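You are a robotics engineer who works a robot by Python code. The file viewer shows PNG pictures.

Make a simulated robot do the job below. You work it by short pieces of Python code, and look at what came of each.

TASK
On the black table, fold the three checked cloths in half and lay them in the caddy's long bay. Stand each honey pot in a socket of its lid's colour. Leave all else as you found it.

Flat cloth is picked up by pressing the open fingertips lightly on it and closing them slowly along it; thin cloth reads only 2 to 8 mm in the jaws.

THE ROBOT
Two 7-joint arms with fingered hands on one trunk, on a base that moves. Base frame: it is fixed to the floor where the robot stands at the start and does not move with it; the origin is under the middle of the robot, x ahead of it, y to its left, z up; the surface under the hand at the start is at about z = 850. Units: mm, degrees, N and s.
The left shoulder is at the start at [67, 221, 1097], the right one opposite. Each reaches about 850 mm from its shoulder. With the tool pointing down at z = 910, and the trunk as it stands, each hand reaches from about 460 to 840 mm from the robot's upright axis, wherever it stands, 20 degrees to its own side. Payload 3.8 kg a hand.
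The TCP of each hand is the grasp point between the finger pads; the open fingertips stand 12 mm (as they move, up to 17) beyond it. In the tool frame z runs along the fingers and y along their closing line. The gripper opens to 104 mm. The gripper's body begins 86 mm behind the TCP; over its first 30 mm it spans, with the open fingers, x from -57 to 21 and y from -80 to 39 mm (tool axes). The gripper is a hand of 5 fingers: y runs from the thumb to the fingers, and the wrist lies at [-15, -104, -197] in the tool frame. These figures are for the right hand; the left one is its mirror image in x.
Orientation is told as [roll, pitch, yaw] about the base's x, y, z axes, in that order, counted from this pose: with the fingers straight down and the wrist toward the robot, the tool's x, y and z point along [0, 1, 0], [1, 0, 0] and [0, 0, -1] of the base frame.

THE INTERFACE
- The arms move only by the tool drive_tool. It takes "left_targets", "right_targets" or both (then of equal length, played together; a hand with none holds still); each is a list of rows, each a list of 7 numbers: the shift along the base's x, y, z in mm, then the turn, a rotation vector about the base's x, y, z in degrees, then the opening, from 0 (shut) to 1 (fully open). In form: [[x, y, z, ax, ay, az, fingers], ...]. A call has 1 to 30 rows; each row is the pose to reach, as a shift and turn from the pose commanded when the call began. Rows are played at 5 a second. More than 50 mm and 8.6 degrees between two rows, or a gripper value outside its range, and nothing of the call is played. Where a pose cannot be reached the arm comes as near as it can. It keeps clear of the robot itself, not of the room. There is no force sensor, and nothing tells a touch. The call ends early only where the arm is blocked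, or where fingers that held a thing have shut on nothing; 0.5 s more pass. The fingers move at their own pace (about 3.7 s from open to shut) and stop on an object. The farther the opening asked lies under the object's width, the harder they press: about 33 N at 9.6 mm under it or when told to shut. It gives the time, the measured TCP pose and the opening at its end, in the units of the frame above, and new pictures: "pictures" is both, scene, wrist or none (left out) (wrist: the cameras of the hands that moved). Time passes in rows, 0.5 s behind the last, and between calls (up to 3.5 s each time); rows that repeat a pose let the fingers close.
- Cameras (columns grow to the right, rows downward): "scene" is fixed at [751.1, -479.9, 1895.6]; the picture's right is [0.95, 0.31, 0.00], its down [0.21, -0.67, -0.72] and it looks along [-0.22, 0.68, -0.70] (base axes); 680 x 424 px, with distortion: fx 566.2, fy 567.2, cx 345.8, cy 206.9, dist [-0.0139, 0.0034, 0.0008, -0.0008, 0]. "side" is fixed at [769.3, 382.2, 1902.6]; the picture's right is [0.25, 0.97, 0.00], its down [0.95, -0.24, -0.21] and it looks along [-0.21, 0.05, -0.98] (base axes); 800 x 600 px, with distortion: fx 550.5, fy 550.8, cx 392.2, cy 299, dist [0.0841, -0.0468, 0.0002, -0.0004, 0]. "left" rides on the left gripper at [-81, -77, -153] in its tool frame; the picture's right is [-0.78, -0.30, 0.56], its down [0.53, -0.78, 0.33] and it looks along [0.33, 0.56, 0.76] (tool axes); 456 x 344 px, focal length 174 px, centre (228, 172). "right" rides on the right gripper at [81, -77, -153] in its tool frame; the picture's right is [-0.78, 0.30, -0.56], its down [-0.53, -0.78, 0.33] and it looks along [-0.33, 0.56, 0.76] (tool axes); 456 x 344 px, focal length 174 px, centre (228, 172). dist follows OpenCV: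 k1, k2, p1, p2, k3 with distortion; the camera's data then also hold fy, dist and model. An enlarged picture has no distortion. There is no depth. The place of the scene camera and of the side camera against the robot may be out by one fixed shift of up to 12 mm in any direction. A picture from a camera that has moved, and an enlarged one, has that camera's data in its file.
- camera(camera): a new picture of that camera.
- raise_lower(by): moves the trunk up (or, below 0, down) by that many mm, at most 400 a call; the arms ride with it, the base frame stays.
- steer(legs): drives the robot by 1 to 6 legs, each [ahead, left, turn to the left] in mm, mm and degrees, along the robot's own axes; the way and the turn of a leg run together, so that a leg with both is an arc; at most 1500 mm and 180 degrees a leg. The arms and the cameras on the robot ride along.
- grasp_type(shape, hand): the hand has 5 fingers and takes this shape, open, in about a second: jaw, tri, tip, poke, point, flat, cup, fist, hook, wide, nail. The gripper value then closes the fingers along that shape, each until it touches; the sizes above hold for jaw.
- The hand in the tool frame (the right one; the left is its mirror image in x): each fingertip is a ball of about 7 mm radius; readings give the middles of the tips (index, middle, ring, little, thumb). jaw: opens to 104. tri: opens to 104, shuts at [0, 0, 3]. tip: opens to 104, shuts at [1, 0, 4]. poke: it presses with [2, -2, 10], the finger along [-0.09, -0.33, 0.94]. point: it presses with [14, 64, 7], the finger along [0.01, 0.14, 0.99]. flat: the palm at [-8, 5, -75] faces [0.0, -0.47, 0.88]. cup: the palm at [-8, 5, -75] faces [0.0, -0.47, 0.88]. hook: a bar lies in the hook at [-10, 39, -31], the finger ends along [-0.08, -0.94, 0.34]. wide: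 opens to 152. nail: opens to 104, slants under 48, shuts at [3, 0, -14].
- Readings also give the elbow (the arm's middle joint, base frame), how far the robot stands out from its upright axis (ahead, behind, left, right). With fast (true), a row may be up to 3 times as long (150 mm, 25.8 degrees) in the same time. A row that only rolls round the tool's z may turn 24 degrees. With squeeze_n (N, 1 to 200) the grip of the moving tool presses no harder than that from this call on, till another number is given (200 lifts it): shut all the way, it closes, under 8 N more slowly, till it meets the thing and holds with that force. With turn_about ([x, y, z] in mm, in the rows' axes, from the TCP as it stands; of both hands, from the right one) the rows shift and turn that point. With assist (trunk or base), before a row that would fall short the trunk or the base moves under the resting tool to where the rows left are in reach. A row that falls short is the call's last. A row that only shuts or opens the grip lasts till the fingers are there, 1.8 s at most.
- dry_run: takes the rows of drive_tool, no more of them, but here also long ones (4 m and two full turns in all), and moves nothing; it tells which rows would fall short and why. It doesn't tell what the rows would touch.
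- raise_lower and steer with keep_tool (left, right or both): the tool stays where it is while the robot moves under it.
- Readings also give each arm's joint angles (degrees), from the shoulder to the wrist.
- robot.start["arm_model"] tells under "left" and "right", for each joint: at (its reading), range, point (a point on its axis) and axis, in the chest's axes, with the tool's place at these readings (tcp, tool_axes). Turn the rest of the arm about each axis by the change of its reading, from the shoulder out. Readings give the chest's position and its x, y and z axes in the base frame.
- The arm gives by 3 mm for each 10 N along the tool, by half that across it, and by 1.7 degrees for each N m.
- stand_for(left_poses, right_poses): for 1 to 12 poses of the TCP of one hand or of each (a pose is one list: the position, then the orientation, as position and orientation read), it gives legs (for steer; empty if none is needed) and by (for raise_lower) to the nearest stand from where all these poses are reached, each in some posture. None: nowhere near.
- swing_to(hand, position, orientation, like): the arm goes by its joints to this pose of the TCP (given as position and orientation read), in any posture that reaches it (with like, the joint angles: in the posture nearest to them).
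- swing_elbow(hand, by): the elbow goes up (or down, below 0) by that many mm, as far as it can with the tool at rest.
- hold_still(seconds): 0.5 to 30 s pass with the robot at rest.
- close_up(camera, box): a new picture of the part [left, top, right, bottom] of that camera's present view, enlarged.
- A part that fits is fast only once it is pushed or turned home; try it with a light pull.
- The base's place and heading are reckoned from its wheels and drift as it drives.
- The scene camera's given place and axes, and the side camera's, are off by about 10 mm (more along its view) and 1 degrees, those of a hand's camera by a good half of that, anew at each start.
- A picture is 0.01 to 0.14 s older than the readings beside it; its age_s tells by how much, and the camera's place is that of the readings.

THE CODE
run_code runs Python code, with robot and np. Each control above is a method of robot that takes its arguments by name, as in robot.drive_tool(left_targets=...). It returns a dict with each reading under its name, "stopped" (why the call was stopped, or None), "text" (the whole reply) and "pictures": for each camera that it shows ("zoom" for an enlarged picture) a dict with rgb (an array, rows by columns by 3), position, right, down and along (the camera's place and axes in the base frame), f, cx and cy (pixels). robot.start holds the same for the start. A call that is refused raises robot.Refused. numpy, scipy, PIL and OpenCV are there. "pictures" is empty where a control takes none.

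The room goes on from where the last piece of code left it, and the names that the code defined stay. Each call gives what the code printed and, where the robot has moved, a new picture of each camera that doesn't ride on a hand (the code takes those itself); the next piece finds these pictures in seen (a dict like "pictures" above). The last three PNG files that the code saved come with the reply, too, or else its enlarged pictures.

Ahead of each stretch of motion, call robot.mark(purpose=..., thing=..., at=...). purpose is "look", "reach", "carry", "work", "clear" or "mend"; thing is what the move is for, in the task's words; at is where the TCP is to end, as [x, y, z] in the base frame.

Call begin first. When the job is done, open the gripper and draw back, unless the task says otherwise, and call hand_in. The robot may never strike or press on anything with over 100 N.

Request:
begin()

```text
The code runs in /workdir/runs/start0.
time: 0.0
left_position: [320.8, 499.7, 1065.8]
left_orientation: [0.1, 0.1, 0.1]
left_grip_width: 103.6
left_shape: jaw
left_fingertips: [[-6.1, 58.0, 2.7], [10.9, 59.7, 4.7], [27.6, 60.0, 0.1], [43.1, 57.2, -19.0], [-0.1, -59.0, 1.6]]
left_joint angles: [-40.3, 63.0, 96.6, 118.6, 93.0, -97.1, 1.8]
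left_elbow: [-19.0, 495.0, 1033.9]
right_position: [580.3, 52.5, 1036.1]
right_orientation: [-0.4, -0.1, 0.2]
right_grip_width: 103.6
right_shape: jaw
right_fingertips: [[6.2, 57.1, 3.1], [-10.5, 59.8, 4.3], [-27.7, 58.6, 0.3], [-43.2, 57.7, -18.6], [-0.8, -59.7, 1.7]]
right_joint angles: [105.5, 11.2, -72.3, 83.5, -123.5, 95.4, -114.9]
right_elbow: [357.0, -250.0, 1127.0]
trunk travel left (down, up): [-180.0, 276.0]
robot x, y, heading: [0.2, 1.8, 0.1]
stands out: [660.0, 320.0, 560.0, 320.0]
chest position: [27.8, 0.3, 1104.7]
chest axes: [[0.98, 0.0, -0.1989], [0.0, 1.0, -0.0001], [0.1989, 0.0001, 0.98]]
at 0 s; pictures: scene, side
```

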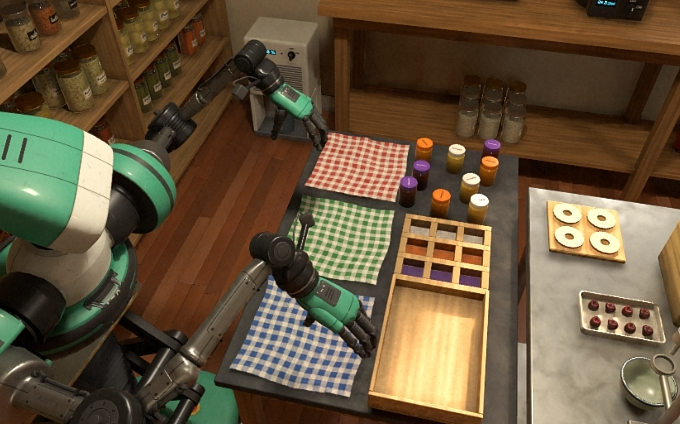

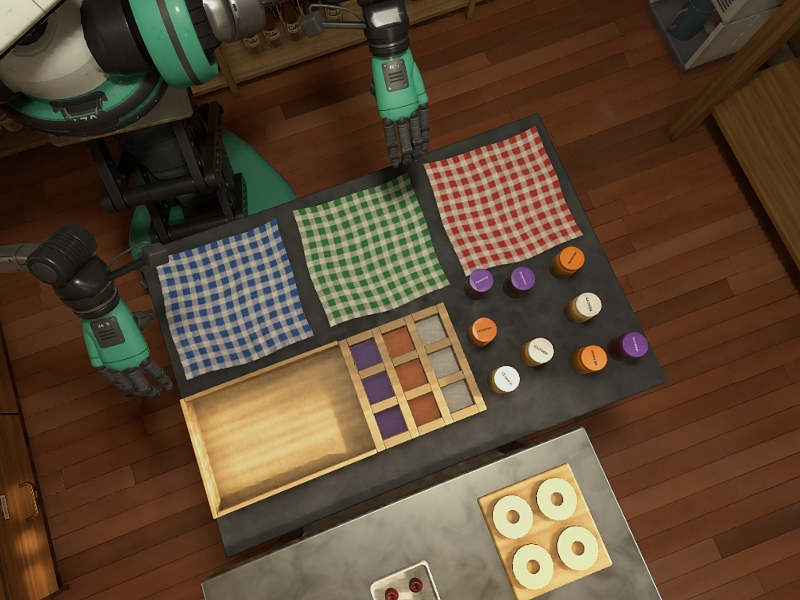

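```python
import json
s=robot.start
print(s.keys())
for k,v in s.items():
    if k not in('pictures',): print(k, v)
for k,p in s['pictures'].items():
    print(k,{a:(b if a!='rgb' else b.shape) for a,b in p.items()})
z=robot.close_up(camera='side',box=[440,220,680,420])
print({a:(b if a!='rgb' else b.shape) for a,b in z['pictures']['zoom'].items()})
z2=robot.close_up(camera='scene',box=[380,120,520,300])
z3=robot.close_up(camera='side',box=[320,290,500,460])
```

```text
dict_keys(['stopped', 'text', 'time', 'left_position', 'left_orientation', 'left_grip_width', 'left_shape', 'left_fingertips', 'left_joint angles', 'left_elbow', 'right_position', 'right_orientation', 'right_grip_width', 'right_shape', 'right_fingertips', 'right_joint angles', 'right_elbow', 'trunk travel left (down, up)', 'robot x, y, heading', 'stands out', 'chest position', 'chest axes', 'pictures', 'arm_model'])
stopped None
text time: 0.0
left_position: [320.8, 499.7, 1065.8]
left_orientation: [0.1, 0.1, 0.1]
left_grip_width: 103.6
left_shape: jaw
left_fingertips: [[-6.1, 58.0, 2.7], [10.9, 59.7, 4.7], [27.6, 60.0, 0.1], [43.1, 57.2, -19.0], [-0.1, -59.0, 1.6]]
left_joint angles: [-40.3, 63.0, 96.6, 118.6, 93.0, -97.1, 1.8]
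left_elbow: [-19.0, 495.0, 1033.9]
right_position: [580.3, 52.5, 1036.1]
right_orientation: [-0.4, -0.1, 0.2]
right_grip_width: 103.6
right_shape: jaw
right_fingertips: [[6.2, 57.1, 3.1], [-10.5, 59.8, 4.3], [-27.7, 58.6, 0.3], [-43.2, 57.7, -18.6], [-0.8, -59.7, 1.7]]
right_joint angles: [105.5, 11.2, -72.3, 83.5, -123.5, 95.4, -114.9]
right_elbow: [357.0, -250.0, 1127.0]
trunk travel left (down, up): [-180.0, 276.0]
robot x, y, heading: [0.2, 1.8, 0.1]
stands out: [660.0, 320.0, 560.0, 320.0]
chest position: [27.8, 0.3, 1104.7]
chest axes: [[0.98, 0.0, -0.1989], [0.0, 1.0, -0.0001], [0.1989, 0.0001, 0.98]]
time 0.0
left_position [320.8, 499.7, 1065.8]
left_orientation [0.1, 0.1, 0.1]
left_grip_width 103.6
left_shape jaw
left_fingertips [[-6.1, 58.0, 2.7], [10.9, 59.7, 4.7], [27.6, 60.0, 0.1], [43.1, 57.2, -19.0], [-0.1, -59.0, 1.6]]
left_joint angles [-40.3, 63.0, 96.6, 118.6, 93.0, -97.1, 1.8]
left_elbow [-19.0, 495.0, 1033.9]
right_position [580.3, 52.5, 1036.1]
right_orientation [-0.4, -0.1, 0.2]
right_grip_width 103.6
right_shape jaw
right_fingertips [[6.2, 57.1, 3.1], [-10.5, 59.8, 4.3], [-27.7, 58.6, 0.3], [-43.2, 57.7, -18.6], [-0.8, -59.7, 1.7]]
right_joint angles [105.5, 11.2, -72.3, 83.5, -123.5, 95.4, -114.9]
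right_elbow [357.0, -250.0, 1127.0]
trunk travel left (down, up) [-180.0, 276.0]
robot x, y, heading [0.2, 1.8, 0.1]
stands out [660.0, 320.0, 560.0, 320.0]
chest position [27.8, 0.3, 1104.7]
chest axes [[0.98, 0.0, -0.1989], [0.0, 1.0, -0.0001], [0.1989, 0.0001, 0.98]]
arm_model {'left': {'at': [-40.33, 62.98, 96.63, 118.64, 93.04, -97.07, 1.8], 'range': [[-66.0, 170.0], [-23.0, 147.0], [-147.0, 147.0], [2.0, 144.0], [-164.0, 164.0], [-115.0, 115.0], [-172.0, 172.0]], 'point': [[39.7, 151.9, 0.2], [39.7, 220.9, 0.2], [13.9, 299.0, -30.1], [-31.8, 494.4, -78.7], [26.8, 520.7, 9.4], [153.1, 513.8, 193.1], [194.2, 514.0, 156.6]], 'axis': [[0.0, -1.0, -0.0001], [0.7625, 0.0001, -0.647], [0.294, -0.8909, 0.3463], [0.8239, 0.0525, -0.5643], [-0.5662, 0.031, -0.8237], [-0.0179, -0.9995, -0.0253], [-0.7481, -0.0034, 0.6635]], 'slides': [False, False, False, False, False, False, False], 'tcp': [294.6, 499.5, 20.4], 'tool_axes': [[-0.0029, 1.0, 0.0018], [0.9802, 0.0025, 0.1982], [0.1982, 0.0023, -0.9802]]}, 'right': {'at': [105.55, 11.22, -72.3, 83.5, -123.52, 95.41, -114.85], 'range': [[-66.0, 170.0], [-23.0, 147.0], [-147.0, 147.0], [2.0, 144.0], [-164.0, 164.0], [-115.0, 115.0], [-172.0, 172.0]], 'point': [[39.7, -152.2, 0.2], [39.7, -221.3, 0.2], [122.5, -238.3, 23.2], [318.5, -250.5, 87.1], [367.3, -164.2, 132.6], [412.6, 38.0, 215.2], [453.9, 37.8, 178.9]], 'axis': [[0.0, -1.0, -0.0001], [0.2682, 0.0001, -0.9634], [0.9449, -0.1946, 0.2631], [-0.3125, -0.2984, 0.9018], [0.2033, 0.9064, 0.3704], [-0.601, 0.4141, -0.6835], [0.7503, -0.0022, -0.6611]], 'slides': [False, False, False, False, False, False, False], 'tcp': [554.6, 52.2, 42.9], 'tool_axes': [[-0.0028, 1.0, -0.0066], [0.9795, 0.0041, 0.2013], [0.2014, -0.0059, -0.9795]]}}
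scene {'position': array([ 751.1, -479.9, 1895.6]), 'right': array([0.9523, 0.3053, 0.    ]), 'down': array([ 0.2133, -0.6654, -0.7153]), 'along': array([-0.2184,  0.6812, -0.6988]), 'f': 566.2, 'cx': 345.8, 'cy': 206.9, 'fy': 567.2, 'dist': array([-0.0139,  0.0034,  0.0008, -0.0008,  0.    ]), 'model': 'radial', 'age_s': 0.049, 'rgb': (424, 680, 3)}
right {'position': array([ 503.5,  134.3, 1188.5]), 'right': array([ 0.2977, -0.7707,  0.5635]), 'down': array([-0.7742, -0.5402, -0.3298]), 'along': array([ 0.5586, -0.3381, -0.7575]), 'f': 173.9, 'cx': 228.0, 'cy': 172.0, 'age_s': 0.049, 'rgb': (344, 456, 3)}
left {'position': array([ 244.7,  418.8, 1218. ]), 'right': array([-0.2955, -0.7764, -0.5567]), 'down': array([-0.7784,  0.5335, -0.331 ]), 'along': array([ 0.554 ,  0.3354, -0.7619]), 'f': 173.9, 'cx': 228.0, 'cy': 172.0, 'age_s': 0.036, 'rgb': (344, 456, 3)}
side {'position': array([ 769.3,  382.2, 1902.6]), 'right': array([0.2484, 0.9686, 0.    ]), 'down': array([ 0.9464, -0.2427, -0.213 ]), 'along': array([-0.2063,  0.0529, -0.9771]), 'f': 550.5, 'cx': 392.2, 'cy': 299.0, 'fy': 550.8, 'dist': array([ 0.0841, -0.0468,  0.0002, -0.0004,  0.    ]), 'model': 'radial', 'age_s': 0.024, 'rgb': (600, 800, 3)}
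{'position': array([ 769.3,  382.2, 1902.6]), 'right': array([0.2484, 0.9686, 0.    ]), 'down': array([ 0.9464, -0.2427, -0.213 ]), 'along': array([-0.2063,  0.0529, -0.9771]), 'f': 1663.2, 'cx': -98.9, 'cy': 237.9, 'age_s': 0.024, 'rgb': (602, 800, 3)}
at 0 s; pictures: 002_zoom.png, 003_zoom.png, 004_zoom.png
```

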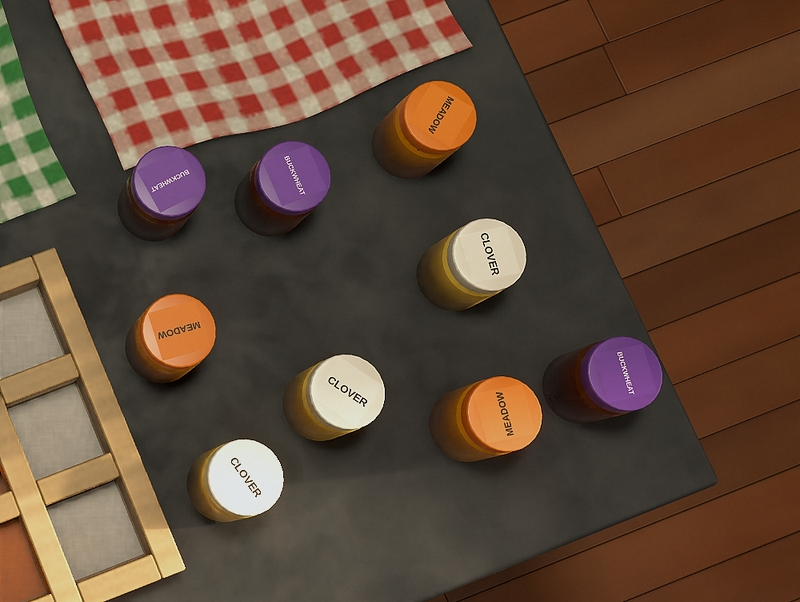

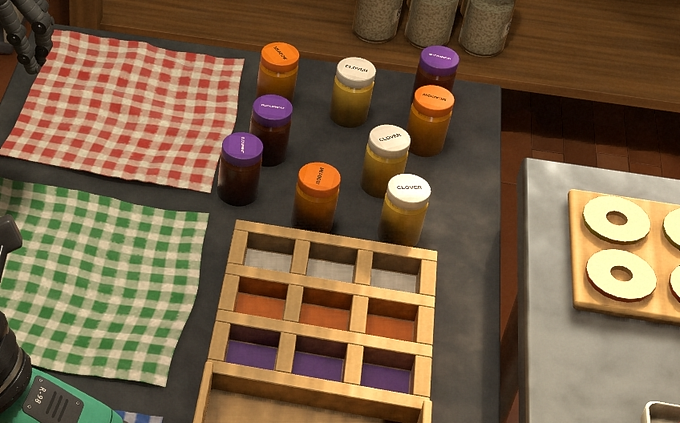

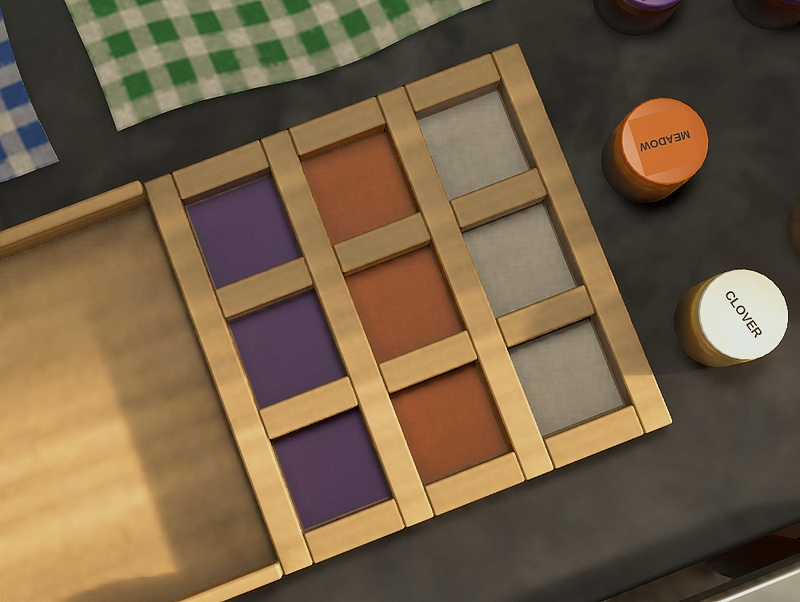

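```python
import cv2, numpy as np
from PIL import Image, ImageDraw
from scipy.spatial.transform import Rotation as Rot
np.set_printoptions(precision=1,suppress=True,linewidth=160)
def camK(p):
    return np.array([[p['f'],0,p['cx']],[0,p.get('fy',p['f']),p['cy']],[0,0,1.]]), np.array(p.get('dist',np.zeros(5)),float)
def camR(p): return np.array([p['right'],p['down'],p['along']],float)
def ray(p,uv):
    K,d=camK(p)
    n=cv2.undistortPoints(np.array(uv,float).reshape(-1,1,2),K,d).reshape(-1,2)
    v=np.c_[n,np.ones(len(n))]@camR(p)
    return v/np.linalg.norm(v,axis=1)[:,None]
def onz(p,uv,z):
    v=ray(p,uv);o=np.array(p['position'],float)
    r=o+v*((z-o[2])/v[:,2])[:,None]
    return r[0] if np.ndim(uv)==1 else r
def proj(p,X):
    X=np.array(X,float);K,d=camK(p)
    c=(X.reshape(-1,3)-p['position'])@camR(p).T
    x=c[:,0]/c[:,2];y=c[:,1]/c[:,2];r2=x*x+y*y
    f=1+d[0]*r2+d[1]*r2*r2+d[4]*r2**3
    xx=x*f+2*d[2]*x*y+d[3]*(r2+2*x*x); yy=y*f+d[2]*(r2+2*y*y)+2*d[3]*x*y
    u=np.c_[K[0,0]*xx+K[0,2],K[1,1]*yy+K[1,2]]
    return u[0] if X.ndim==1 else u
def tri(obs):
    A=np.zeros((3,3));b=np.zeros(3)
    L=[]
    for p,uv in obs:
        v=ray(p,uv)[0];M=np.eye(3)-np.outer(v,v);A+=M;b+=M@p['position'];L.append((M,p['position']))
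    X=np.linalg.solve(A,b)
    return X,[round(float(np.linalg.norm(M@(X-o))),1) for M,o in L]
def save(a,name,sc=1):
    im=Image.fromarray(a) if isinstance(a,np.ndarray) else a
    if sc!=1: im=im.resize((int(im.width*sc),int(im.height*sc)),Image.LANCZOS)
    im.save(name)
def topview(p,z,x0,x1,y0,y1,s=1.0,grid=50):
    # picture: x up ... y to the left
    xs=np.arange(x1,x0,-1/s);ys=np.arange(y1,y0,-1/s)
    Y,X=np.meshgrid(ys,xs)
    u=proj(p,np.c_[X.ravel(),Y.ravel(),np.full(X.size,z)]).reshape(X.shape+(2,)).astype(np.float32)
    im=Image.fromarray(cv2.remap(p['rgb'],u[...,0],u[...,1],cv2.INTER_CUBIC))
    d=ImageDraw.Draw(im,'RGBA')
    if grid:
        for x in range(int(np.ceil(x0/grid)*grid),int(x1),grid):
            d.line([(0,(x1-x)*s),(im.width,(x1-x)*s)],fill=(0,255,255,70));d.text((2,(x1-x)*s),str(x),fill=(255,255,0,255))
        for y in range(int(np.ceil(y0/grid)*grid),int(y1),grid):
            d.line([((y1-y)*s,0),((y1-y)*s,im.height)],fill=(0,255,255,70));d.text(((y1-y)*s+2,2),str(y),fill=(255,255,0,255))
    return im
P0=robot.start['pictures']
save(np.hstack([P0['left']['rgb'],P0['right']['rgb']]),'hands.png',1.7)
topview(P0['side'],850,200,1000,-150,950,1.2).save('top_side.png')
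topview(P0['scene'],850,200,1000,-150,950,1.2).save('top_scene.png')
```

```text
at 0 s; pictures: hands.png, top_side.png, top_scene.png
```

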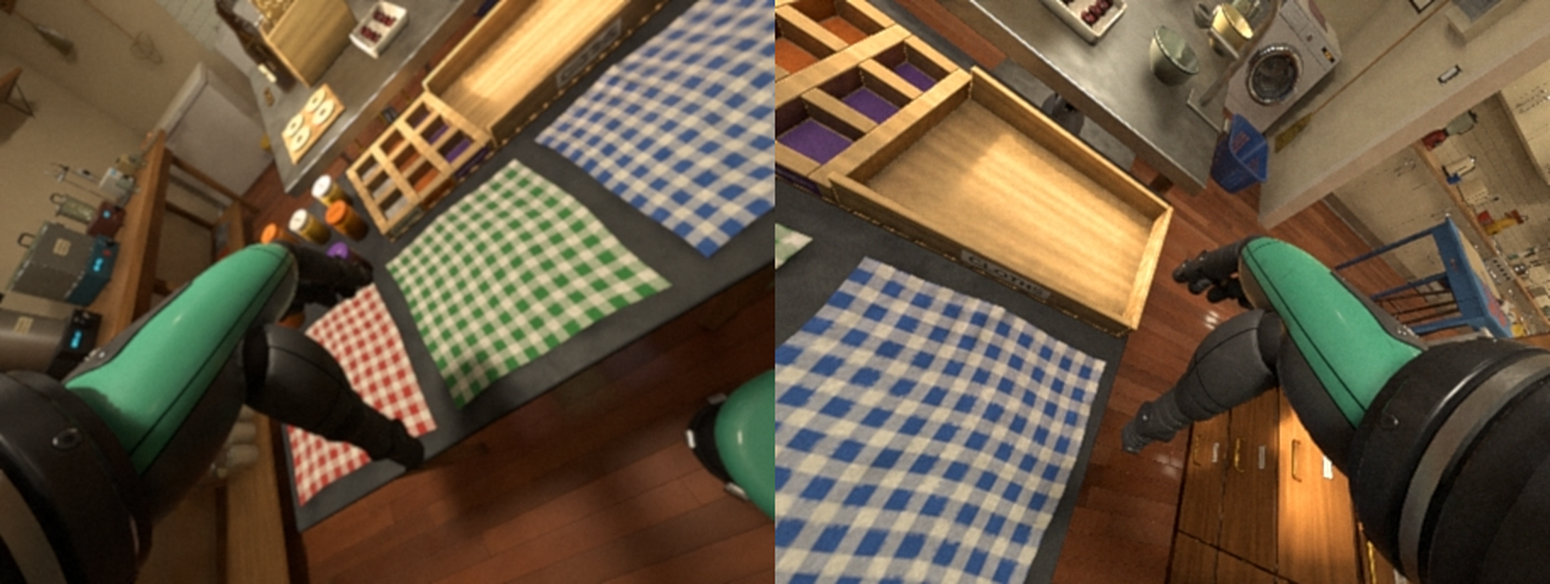

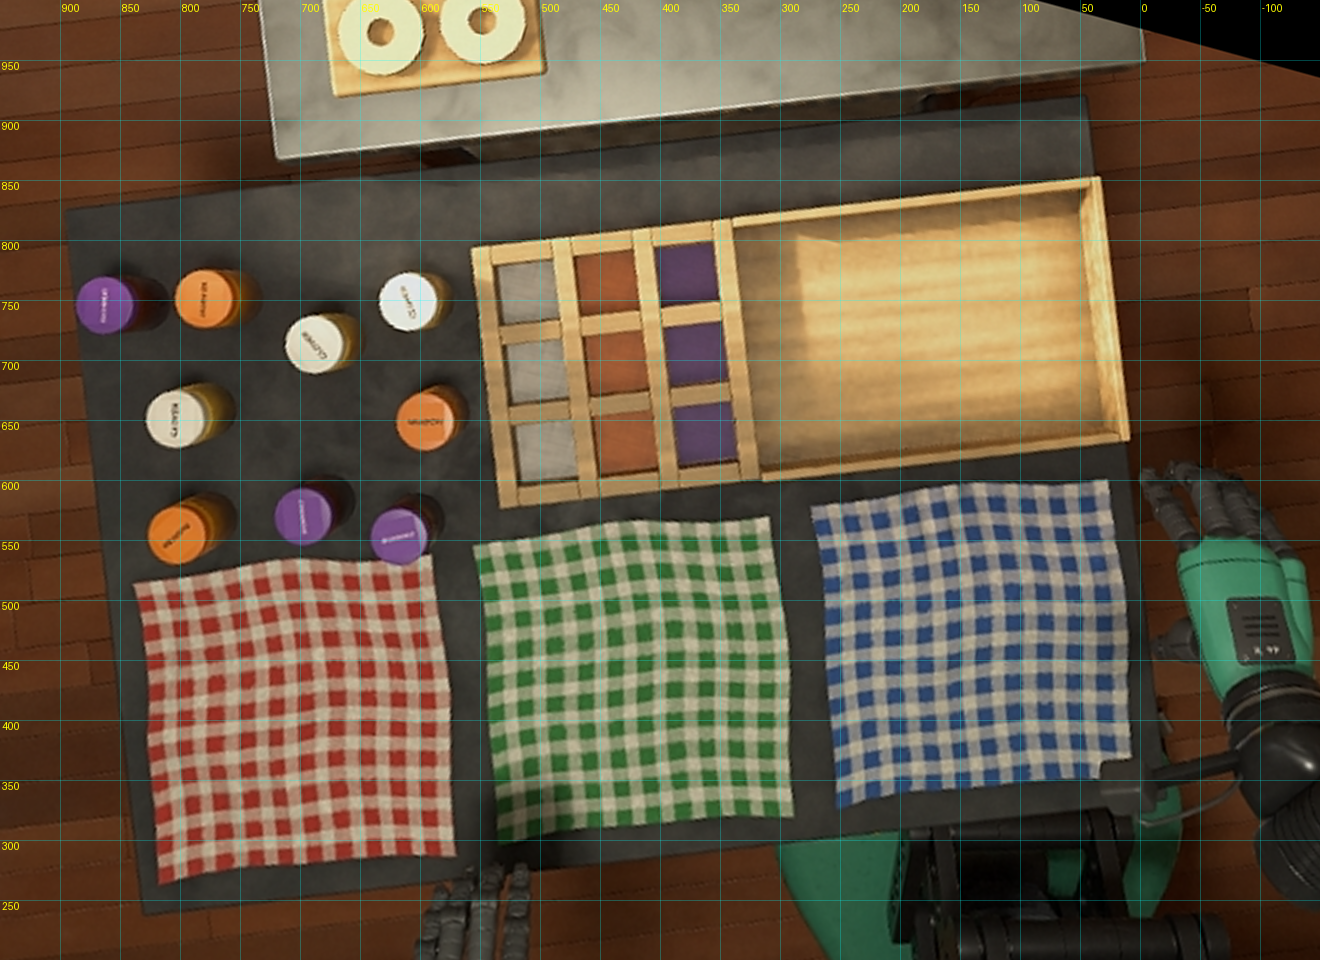

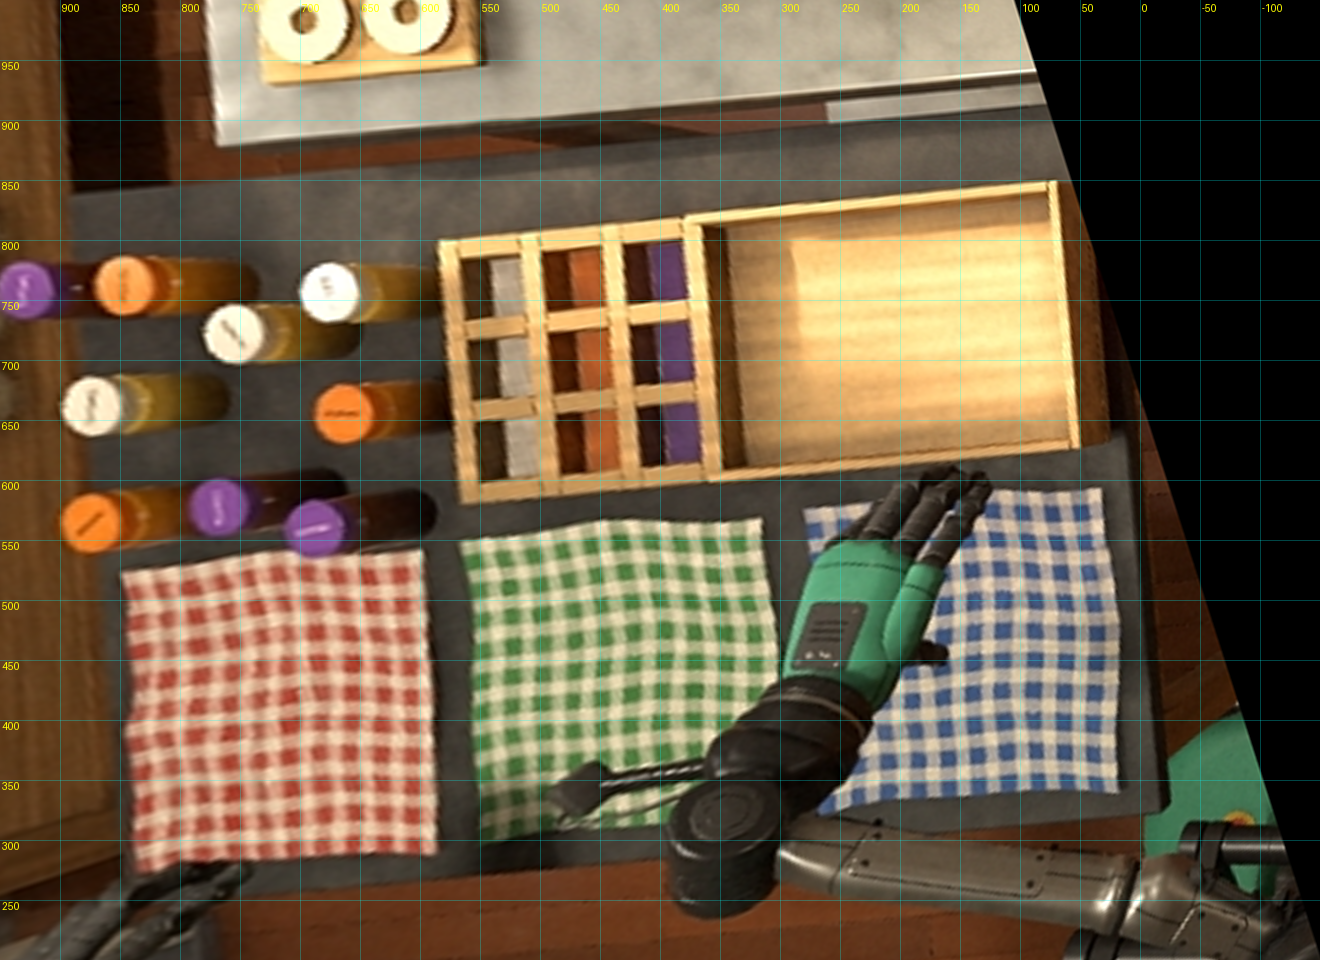

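```python
def zoom(cam,box,name=None):
    p=robot.close_up(camera=cam,box=[int(b) for b in box])['pictures']['zoom']; p['cam']=cam
    if name: save(p['rgb'],name)
    return p
Z={}
Z['sideA']=zoom('side',[130,190,370,370+20],'a.png')
Z['sideB']=zoom('side',[280,90,600,330],'b.png')
Z['sideC']=zoom('side',[160,290,500,560],'c.png')
for k,p in Z.items(): print(k,p['f'],p['cx'],p['cy'],p['rgb'].shape)
```

```text
sideA 1661.2 822.3 327.7 (602, 800, 3)
sideB 1387.5 281.7 522.1 (602, 800, 3)
sideC 1248.0 537.7 20.2 (602, 800, 3)
at 0 s; pictures: a.png, b.png, c.png
```

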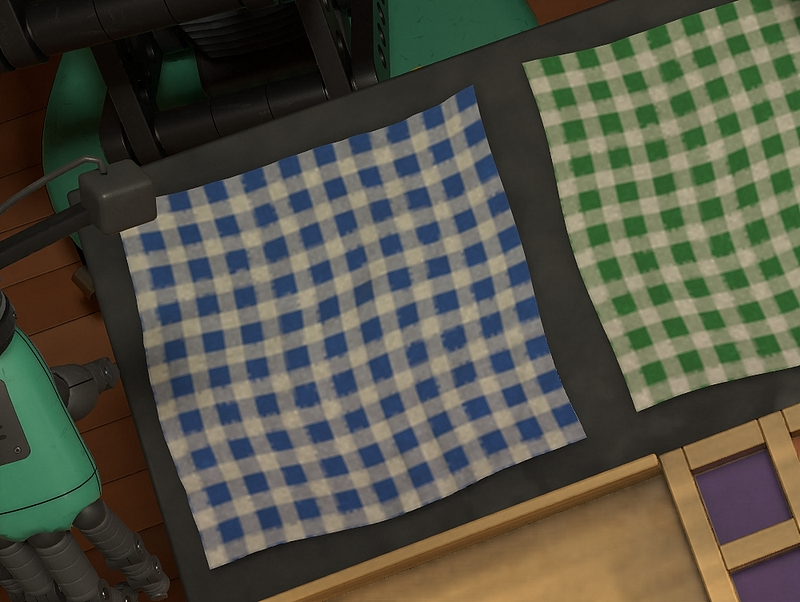

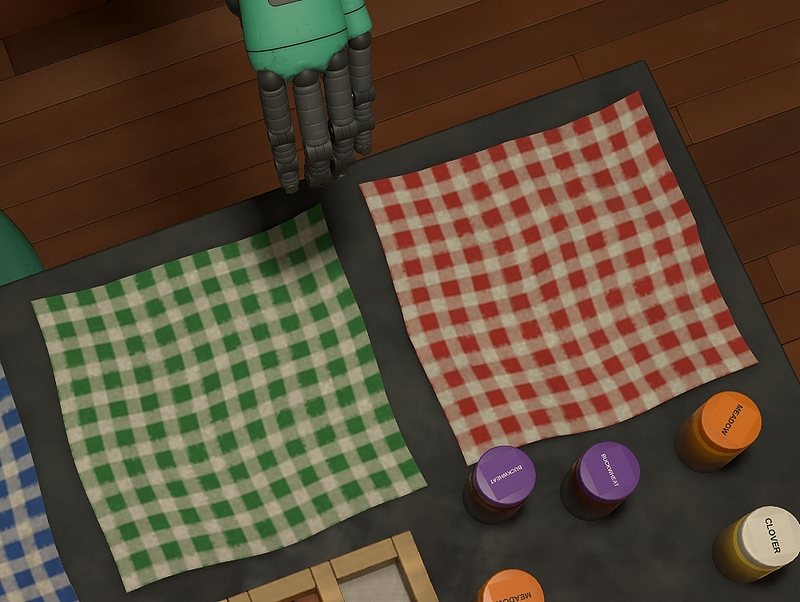

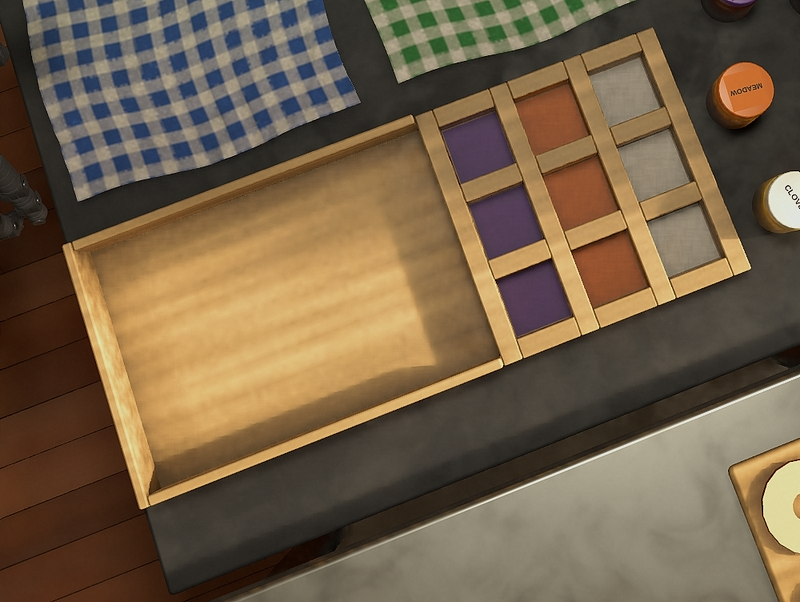

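```python
Z['scA']=zoom('scene',[290,110,530,260],'a.png')
Z['scB']=zoom('scene',[205,250,445,420],'b.png')
Z['scC']=zoom('scene',[300,200,540,424],'c.png')
for k,p in Z.items(): print(k,p['f'],p['cx'],p['cy'],p['rgb'].shape)
```

```text
sideA 1661.2 822.3 327.7 (602, 800, 3)
sideB 1387.5 281.7 522.1 (602, 800, 3)
sideC 1248.0 537.7 20.2 (602, 800, 3)
scA 1597.1 158.1 273.7 (423, 680, 3)
scB 1409.8 391.5 -107.2 (423, 680, 3)
scC 1068.7 199.0 13.1 (423, 680, 3)
at 0 s; pictures: a.png, b.png, c.png
```

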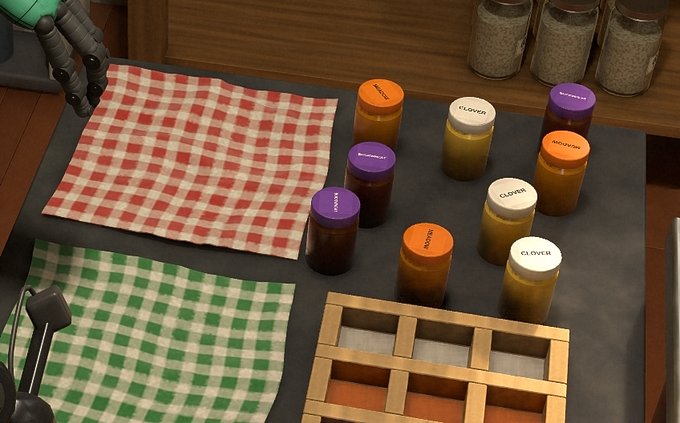

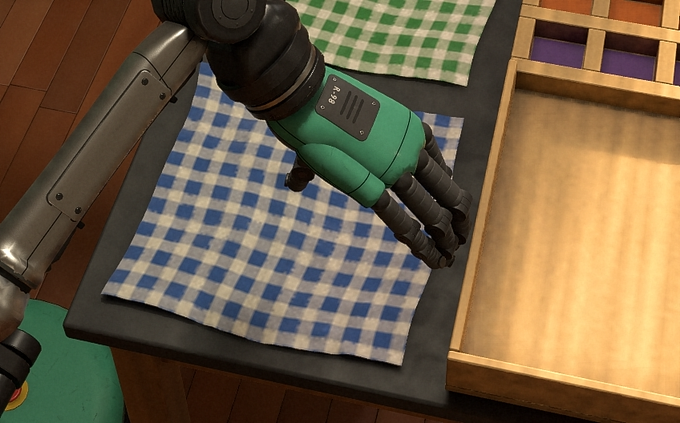

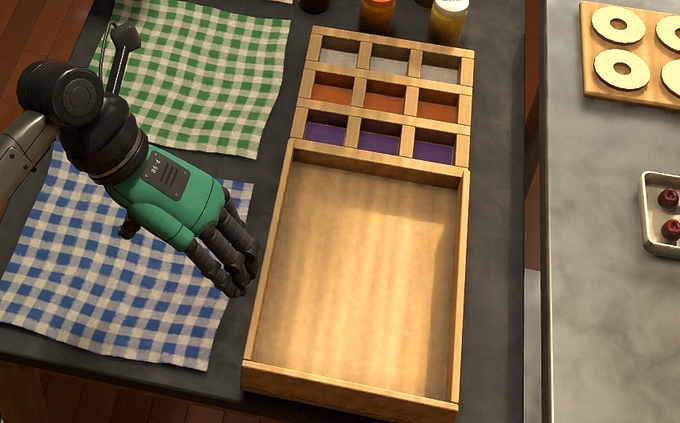

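```python
Z['rA']=zoom('right',[0,0,260,240]); save(Z['rA']['rgb'],'a.png',2)
Z['lA']=zoom('left',[150,30,420,250]); save(Z['lA']['rgb'],'b.png',2)
Z['lB']=zoom('left',[130,180,330,330]); save(Z['lB']['rgb'],'c.png',2)
for k,p in Z.items(): print(k,p['f'],p['cx'],p['cy'],p['rgb'].shape)
```

```text
sideA 1661.2 822.3 327.7 (602, 800, 3)
sideB 1387.5 281.7 522.1 (602, 800, 3)
sideC 1248.0 537.7 20.2 (602, 800, 3)
scA 1597.1 158.1 273.7 (423, 680, 3)
scB 1409.8 391.5 -107.2 (423, 680, 3)
scC 1068.7 199.0 13.1 (423, 680, 3)
rA 249.3 326.8 246.5 (344, 456, 3)
lA 272.0 138.9 222.0 (344, 456, 3)
lB 396.5 223.4 -17.2 (344, 456, 3)
at 0 s; pictures: a.png, b.png, c.png
```

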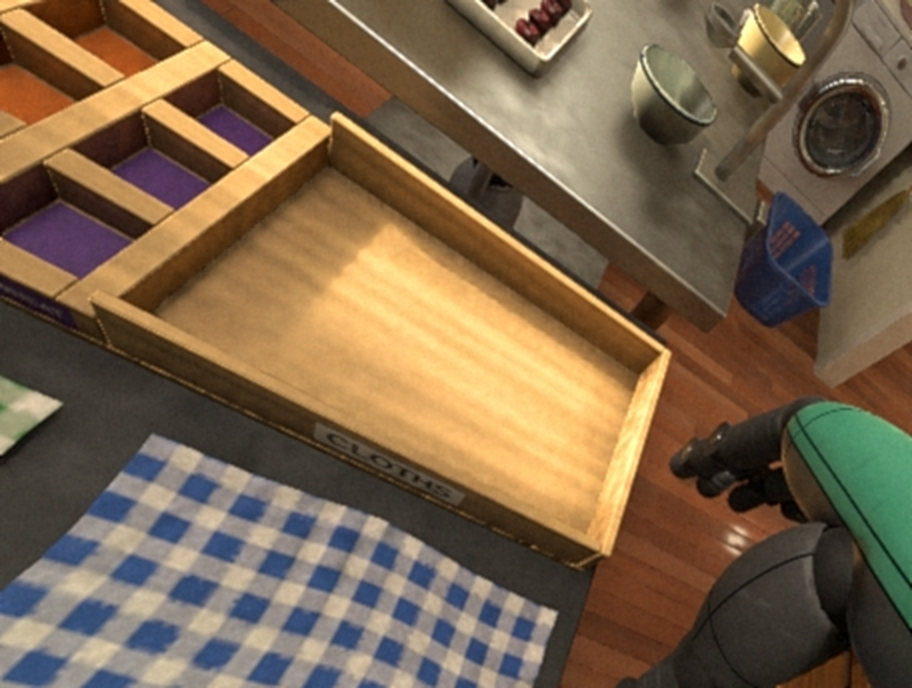

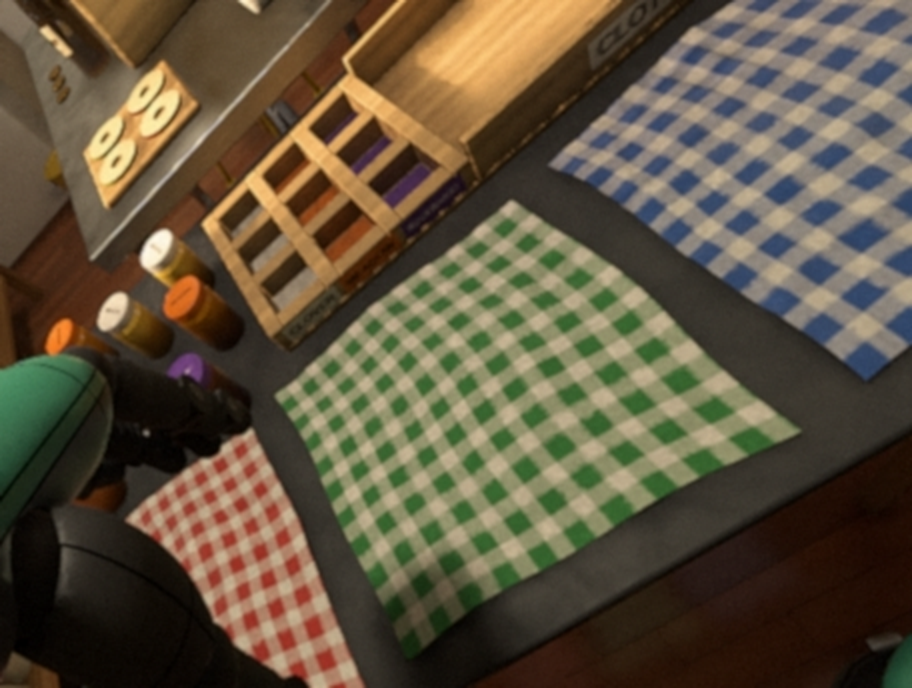

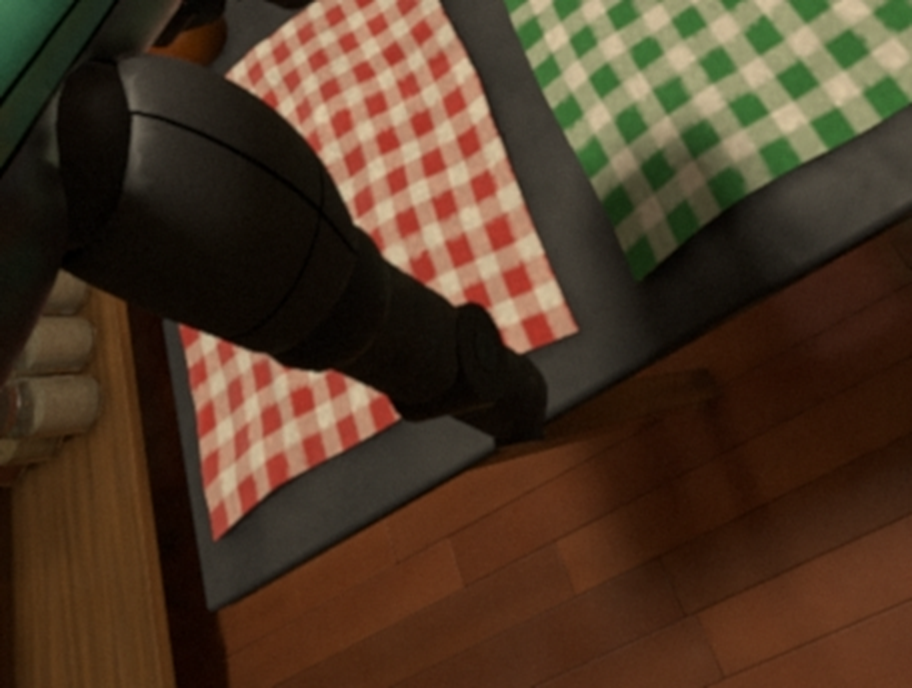

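```python
from scipy.optimize import least_squares
Z['pots']=z['pictures']['zoom'];Z['pots']['cam']='side'
Z['sock']=z3['pictures']['zoom'];Z['sock']['cam']='side'
OB={
'sideA':dict(bNL=(474,85),bFL=(586,437),bFR=(211,569),gNR=(523,63),gFR=(637,411)),
'sideB':dict(gNR=(31,301),gNL=(322,204),gFL=(427,486),gFR=(127,592),rNR=(359,184),rNL=(640,91),rFL=(757,362),rFR=(468,465),tNL=(645,60)),
'sideC':dict(cNR=(63,245),cFR=(142,507),sNL=(653,28),sFL=(751,268),cNL=(413,115),cFL=(503,367)),
'pots':dict(p1=(169,182),p2=(293,176),o1=(440,116),w1=(489,254),p3=(625,374),o2=(504,414),w2=(347,391),w3=(246,477),o3=(178,329)),
'scA':dict(rFL=(338,99),rFR=(297,259),rNR=(42,213),gNL=(36,239),gFL=(296,284),sNL=(328,292),sFL=(570,329),o1=(380,94),w1=(471,111),p3=(572,97),o2=(566,145),w2=(512,193),w3=(536,253),o3=(428,239),p2=(371,157),p1=(335,203)),
'scB':dict(bNR=(102,294),bFR=(402,366),bFL=(464,118),gFR=(466,86),cNR=(449,350)),
'scC':dict(cFR=(459,404),cNL=(289,138),cFL=(470,171)),
'rA':{k:(v[0]/2,v[1]/2) for k,v in dict(bFL=(153,434),bFR=(557,612),gFR=(62,404),cNR=(610,556),cFR=(671,351),cNL=(90,298),cFL=(337,112)).items()},
'lA':{k:(v[0]/2,v[1]/2) for k,v in dict(gFR=(512,200),gNR=(801,431),gNL=(409,659),gFL=(275,398),bFL=(550,165),bNL=(868,380),rFL=(126,519),sNL=(274,337),sFL=(202,223),w3=(157,247),o3=(183,296),w2=(113,311)).items()},
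'lB':{k:(v[0]/2,v[1]/2) for k,v in dict(rNR=(578,330),rNL=(215,541),gNL=(641,282),tNL=(211,610)).items()},
}
CAMS=['scene','side','left','right']
def corr(p,c):
    # c: shift (camera axes, mm) and turn (camera axes, deg)
    R=camR(p);q=dict(p)
    q['position']=np.array(p['position'])+c[:3]@R
    R2=Rot.from_rotvec(np.radians(c[3:])).as_matrix()@R
    q['right'],q['down'],q['along']=R2
    return q
names=sorted({n for o in OB.values() for n in o})
def z0(n): return 925 if n[0] in 'pow' else 890 if n[0] in 'cs' else 852
X0=[]
for n in names:
    k=[k for k in OB if n in OB[k]][0]; X0.append(onz(Z[k],OB[k][n],z0(n)))
X0=np.array(X0)
def res(v):
    C={c:v[6*i:6*i+6] for i,c in enumerate(CAMS)}
    X=dict(zip(names,v[28:].reshape(-1,3)));h=v[24:28]
    r=[]
    for k,o in OB.items():
        q=corr(Z[k],C[Z[k]['cam']])
        for n,uv in o.items(): r+=list((proj(q,X[n])-uv)/1.0)
    for c in CAMS:
        s=(10,1) if c in('scene','side') else (4,0.5)
        r+=list(C[c][:3]/s[0])+list(C[c][3:]/s[1])
    for n in names:
        if n[0] in 'pow': r.append((X[n][2]-h[0])/0.5)
        elif n[0]=='c': r.append((X[n][2]-h[1])/0.5)
        elif n[0]=='s': r.append((X[n][2]-h[2])/0.5)
        elif n[0] in 'bgr': r.append((X[n][2]-h[3])/1.0)
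    return np.array(r)
v0=np.r_[np.zeros(24),[925,890,890,852],X0.ravel()]
sol=least_squares(res,v0,loss='soft_l1')
v=sol.x
CC={c:v[6*i:6*i+6] for i,c in enumerate(CAMS)}
X=dict(zip(names,v[28:].reshape(-1,3)))
print(CC);print('heights',v[24:28],'rms',np.sqrt(np.mean(res(v)**2)))
for n in names: print(n,X[n])
for k,o in OB.items():
    q=corr(Z[k],CC[Z[k]['cam']])
    print(k,{n:tuple(np.round(proj(q,X[n])-uv,1)) for n,uv in o.items() if np.linalg.norm(proj(q,X[n])-uv)>1.5})
cov=np.linalg.inv(sol.jac.T@sol.jac);print(np.sqrt(np.diag(cov))[:31])
```

```text
{'scene': array([ 8.7, 12.7, -0.5, -0.4, -0. ,  0.4]), 'side': array([-1.3,  6.6, -8.6,  0.2, -0.4, -0.8]), 'left': array([ 1.3, -2.3,  1. , -0.3,  0.1,  0. ]), 'right': array([ -4. ,   1.4, -11.5,  -0.4,   0.5,  -0.2])}
heights [921.4 899.1 880.7 852.5] rms 2.3816861721816767
bFL [588.5 277.9 852. ]
bFR [608.5  30.1 852.3]
bNL [337.2 260.8 852.7]
bNR [357.1  13.2 852.5]
cFL [828.8 340.7 898.8]
cFR [856.5  49.3 899.3]
cNL [618.1 320.  898.9]
cNR [646.   27.8 899.3]
gFL [561.1 561.3 852.7]
gFR [580.8 313.5 852.3]
gNL [310.  544.6 852.1]
gNR [330.2 296.3 852.3]
o1 [586.1 780.6 921.3]
o2 [770.9 757.  921.4]
o3 [671.2 584.8 921.5]
p1 [582.3 606.5 921.4]
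p2 [598.8 681.  921.4]
p3 [767.1 834.9 921.4]
rFL [533.1 844.3 853. ]
rFR [553.2 596.4 852.2]
rNL [281.9 829.1 852.6]
rNR [302.  579.9 852.9]
sFL [808.5 554.3 880.8]
sNL [596.5 533.1 880.6]
tNL [253.2 844.5 847.1]
w1 [676.4 780.8 921.4]
w2 [733.2 671.1 921.5]
w3 [766.  597.3 921.5]
sideA {}
sideB {}
sideC {'cNL': (np.float64(-1.7), np.float64(0.2))}
pots {}
scA {}
scB {'cNR': (np.float64(0.2), np.float64(2.5))}
scC {'cFL': (np.float64(0.2), np.float64(-1.8))}
rA {}
lA {'rFL': (np.float64(-23.9), np.float64(22.7))}
lB {}
[6.9 7.1 8.7 0.2 0.3 0.3 6.1 6.9 6.6 0.3 0.3 0.3 3.6 4.2 3.8 0.3 0.3 0.3 4.5 3.5 5.1 0.4 0.5 0.3 5.7 5.9 6.  6.  4.2 4.  6. ]
at 0 s; pictures: none, as the robot has not moved
```

```python
OB['lA'].pop('rFL')
sol=least_squares(res,v,loss='soft_l1');v=sol.x
CC={c:v[6*i:6*i+6] for i,c in enumerate(CAMS)}
X=dict(zip(names,v[28:].reshape(-1,3)))
print(CC);print('heights',v[24:28],'rms',np.sqrt(np.mean(res(v)**2)))
R0=np.array([[0,1,0],[1,0,0],[0,0,-1.]]).T
def Rof(o): return Rot.from_euler('xyz',o,degrees=True).as_matrix()@R0
def tips(st,h):
    return np.array(st[h+'_position'])+np.array(st[h+'_fingertips'])@Rof(st[h+'_orientation']).T
def overlay(p,pts,r=7,sc=1,col=(255,0,255),im=None):
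    if im is None: im=Image.fromarray(p['rgb']).resize((int(p['rgb'].shape[1]*sc),int(p['rgb'].shape[0]*sc)),Image.LANCZOS)
    d=ImageDraw.Draw(im)
    for P in pts:
        u=(proj(p,P)+0.5)*sc-0.5; rr=r*p['f']/((P-p['position'])@p['along'])*sc
        if rr>0: d.ellipse([u[0]-rr,u[1]-rr,u[0]+rr,u[1]+rr],outline=col)
    return im
def bright(p,g=0.6):
    q=dict(p);q['rgb']=(255*(p['rgb']/255.)**g).astype(np.uint8);return q
def zoom_at(cam,P,w,base=None):
    p=base or robot.camera(camera=cam)['pictures'][cam]
    u=proj(corr(p,CC[cam]),P);H,W=p['rgb'].shape[:2];h=w*H/W
    l=min(max(0,u[0]-w/2),W-w);t=min(max(0,u[1]-h/2),H-h)
    return zoom(cam,[l,t,l+w,t+h])
st=robot.start
ims=[]
for cam in ('side','scene'):
    for h in ('left','right'):
        p=zoom_at(cam,tips(st,h).mean(0),130,P0[cam]);Z[cam+h]=p
        ims.append(overlay(bright(corr(p,CC[cam])),tips(st,h)))
def mosaic(ims,nc=2):
    w=max(i.width for i in ims);h=max(i.height for i in ims);nr=-(-len(ims)//nc)
    M=Image.new('RGB',(w*nc,h*nr))
    for k,i in enumerate(ims): M.paste(i,((k%nc)*w,(k//nc)*h))
    return M
mosaic(ims).save('a.png')
ims=[]
for h in ('left','right'):
    p=zoom_at(h,np.array(st[h+'_position']),220,P0[h]);Z['own'+h]=p
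    ims.append(overlay(bright(corr(p,CC[h])),tips(st,h),sc=1.7,im=overlay(bright(p),tips(st,h),sc=1.7,col=(0,255,255))))
mosaic(ims).save('b.png')
```

```text
{'scene': array([ 8.8, 14.2, -0.7, -0.4, -0. ,  0.4]), 'side': array([-2.7,  4.6, -9.2,  0.3, -0.5, -0.7]), 'left': array([ 1. , -2.3,  1.3, -0.3,  0. ,  0.1]), 'right': array([ -3.9,   1.5, -11.2,  -0.4,   0.5,  -0.2])}
heights [921.  898.8 880.3 852. ] rms 0.543996363987307
at 0 s; pictures: a.png, b.png
```

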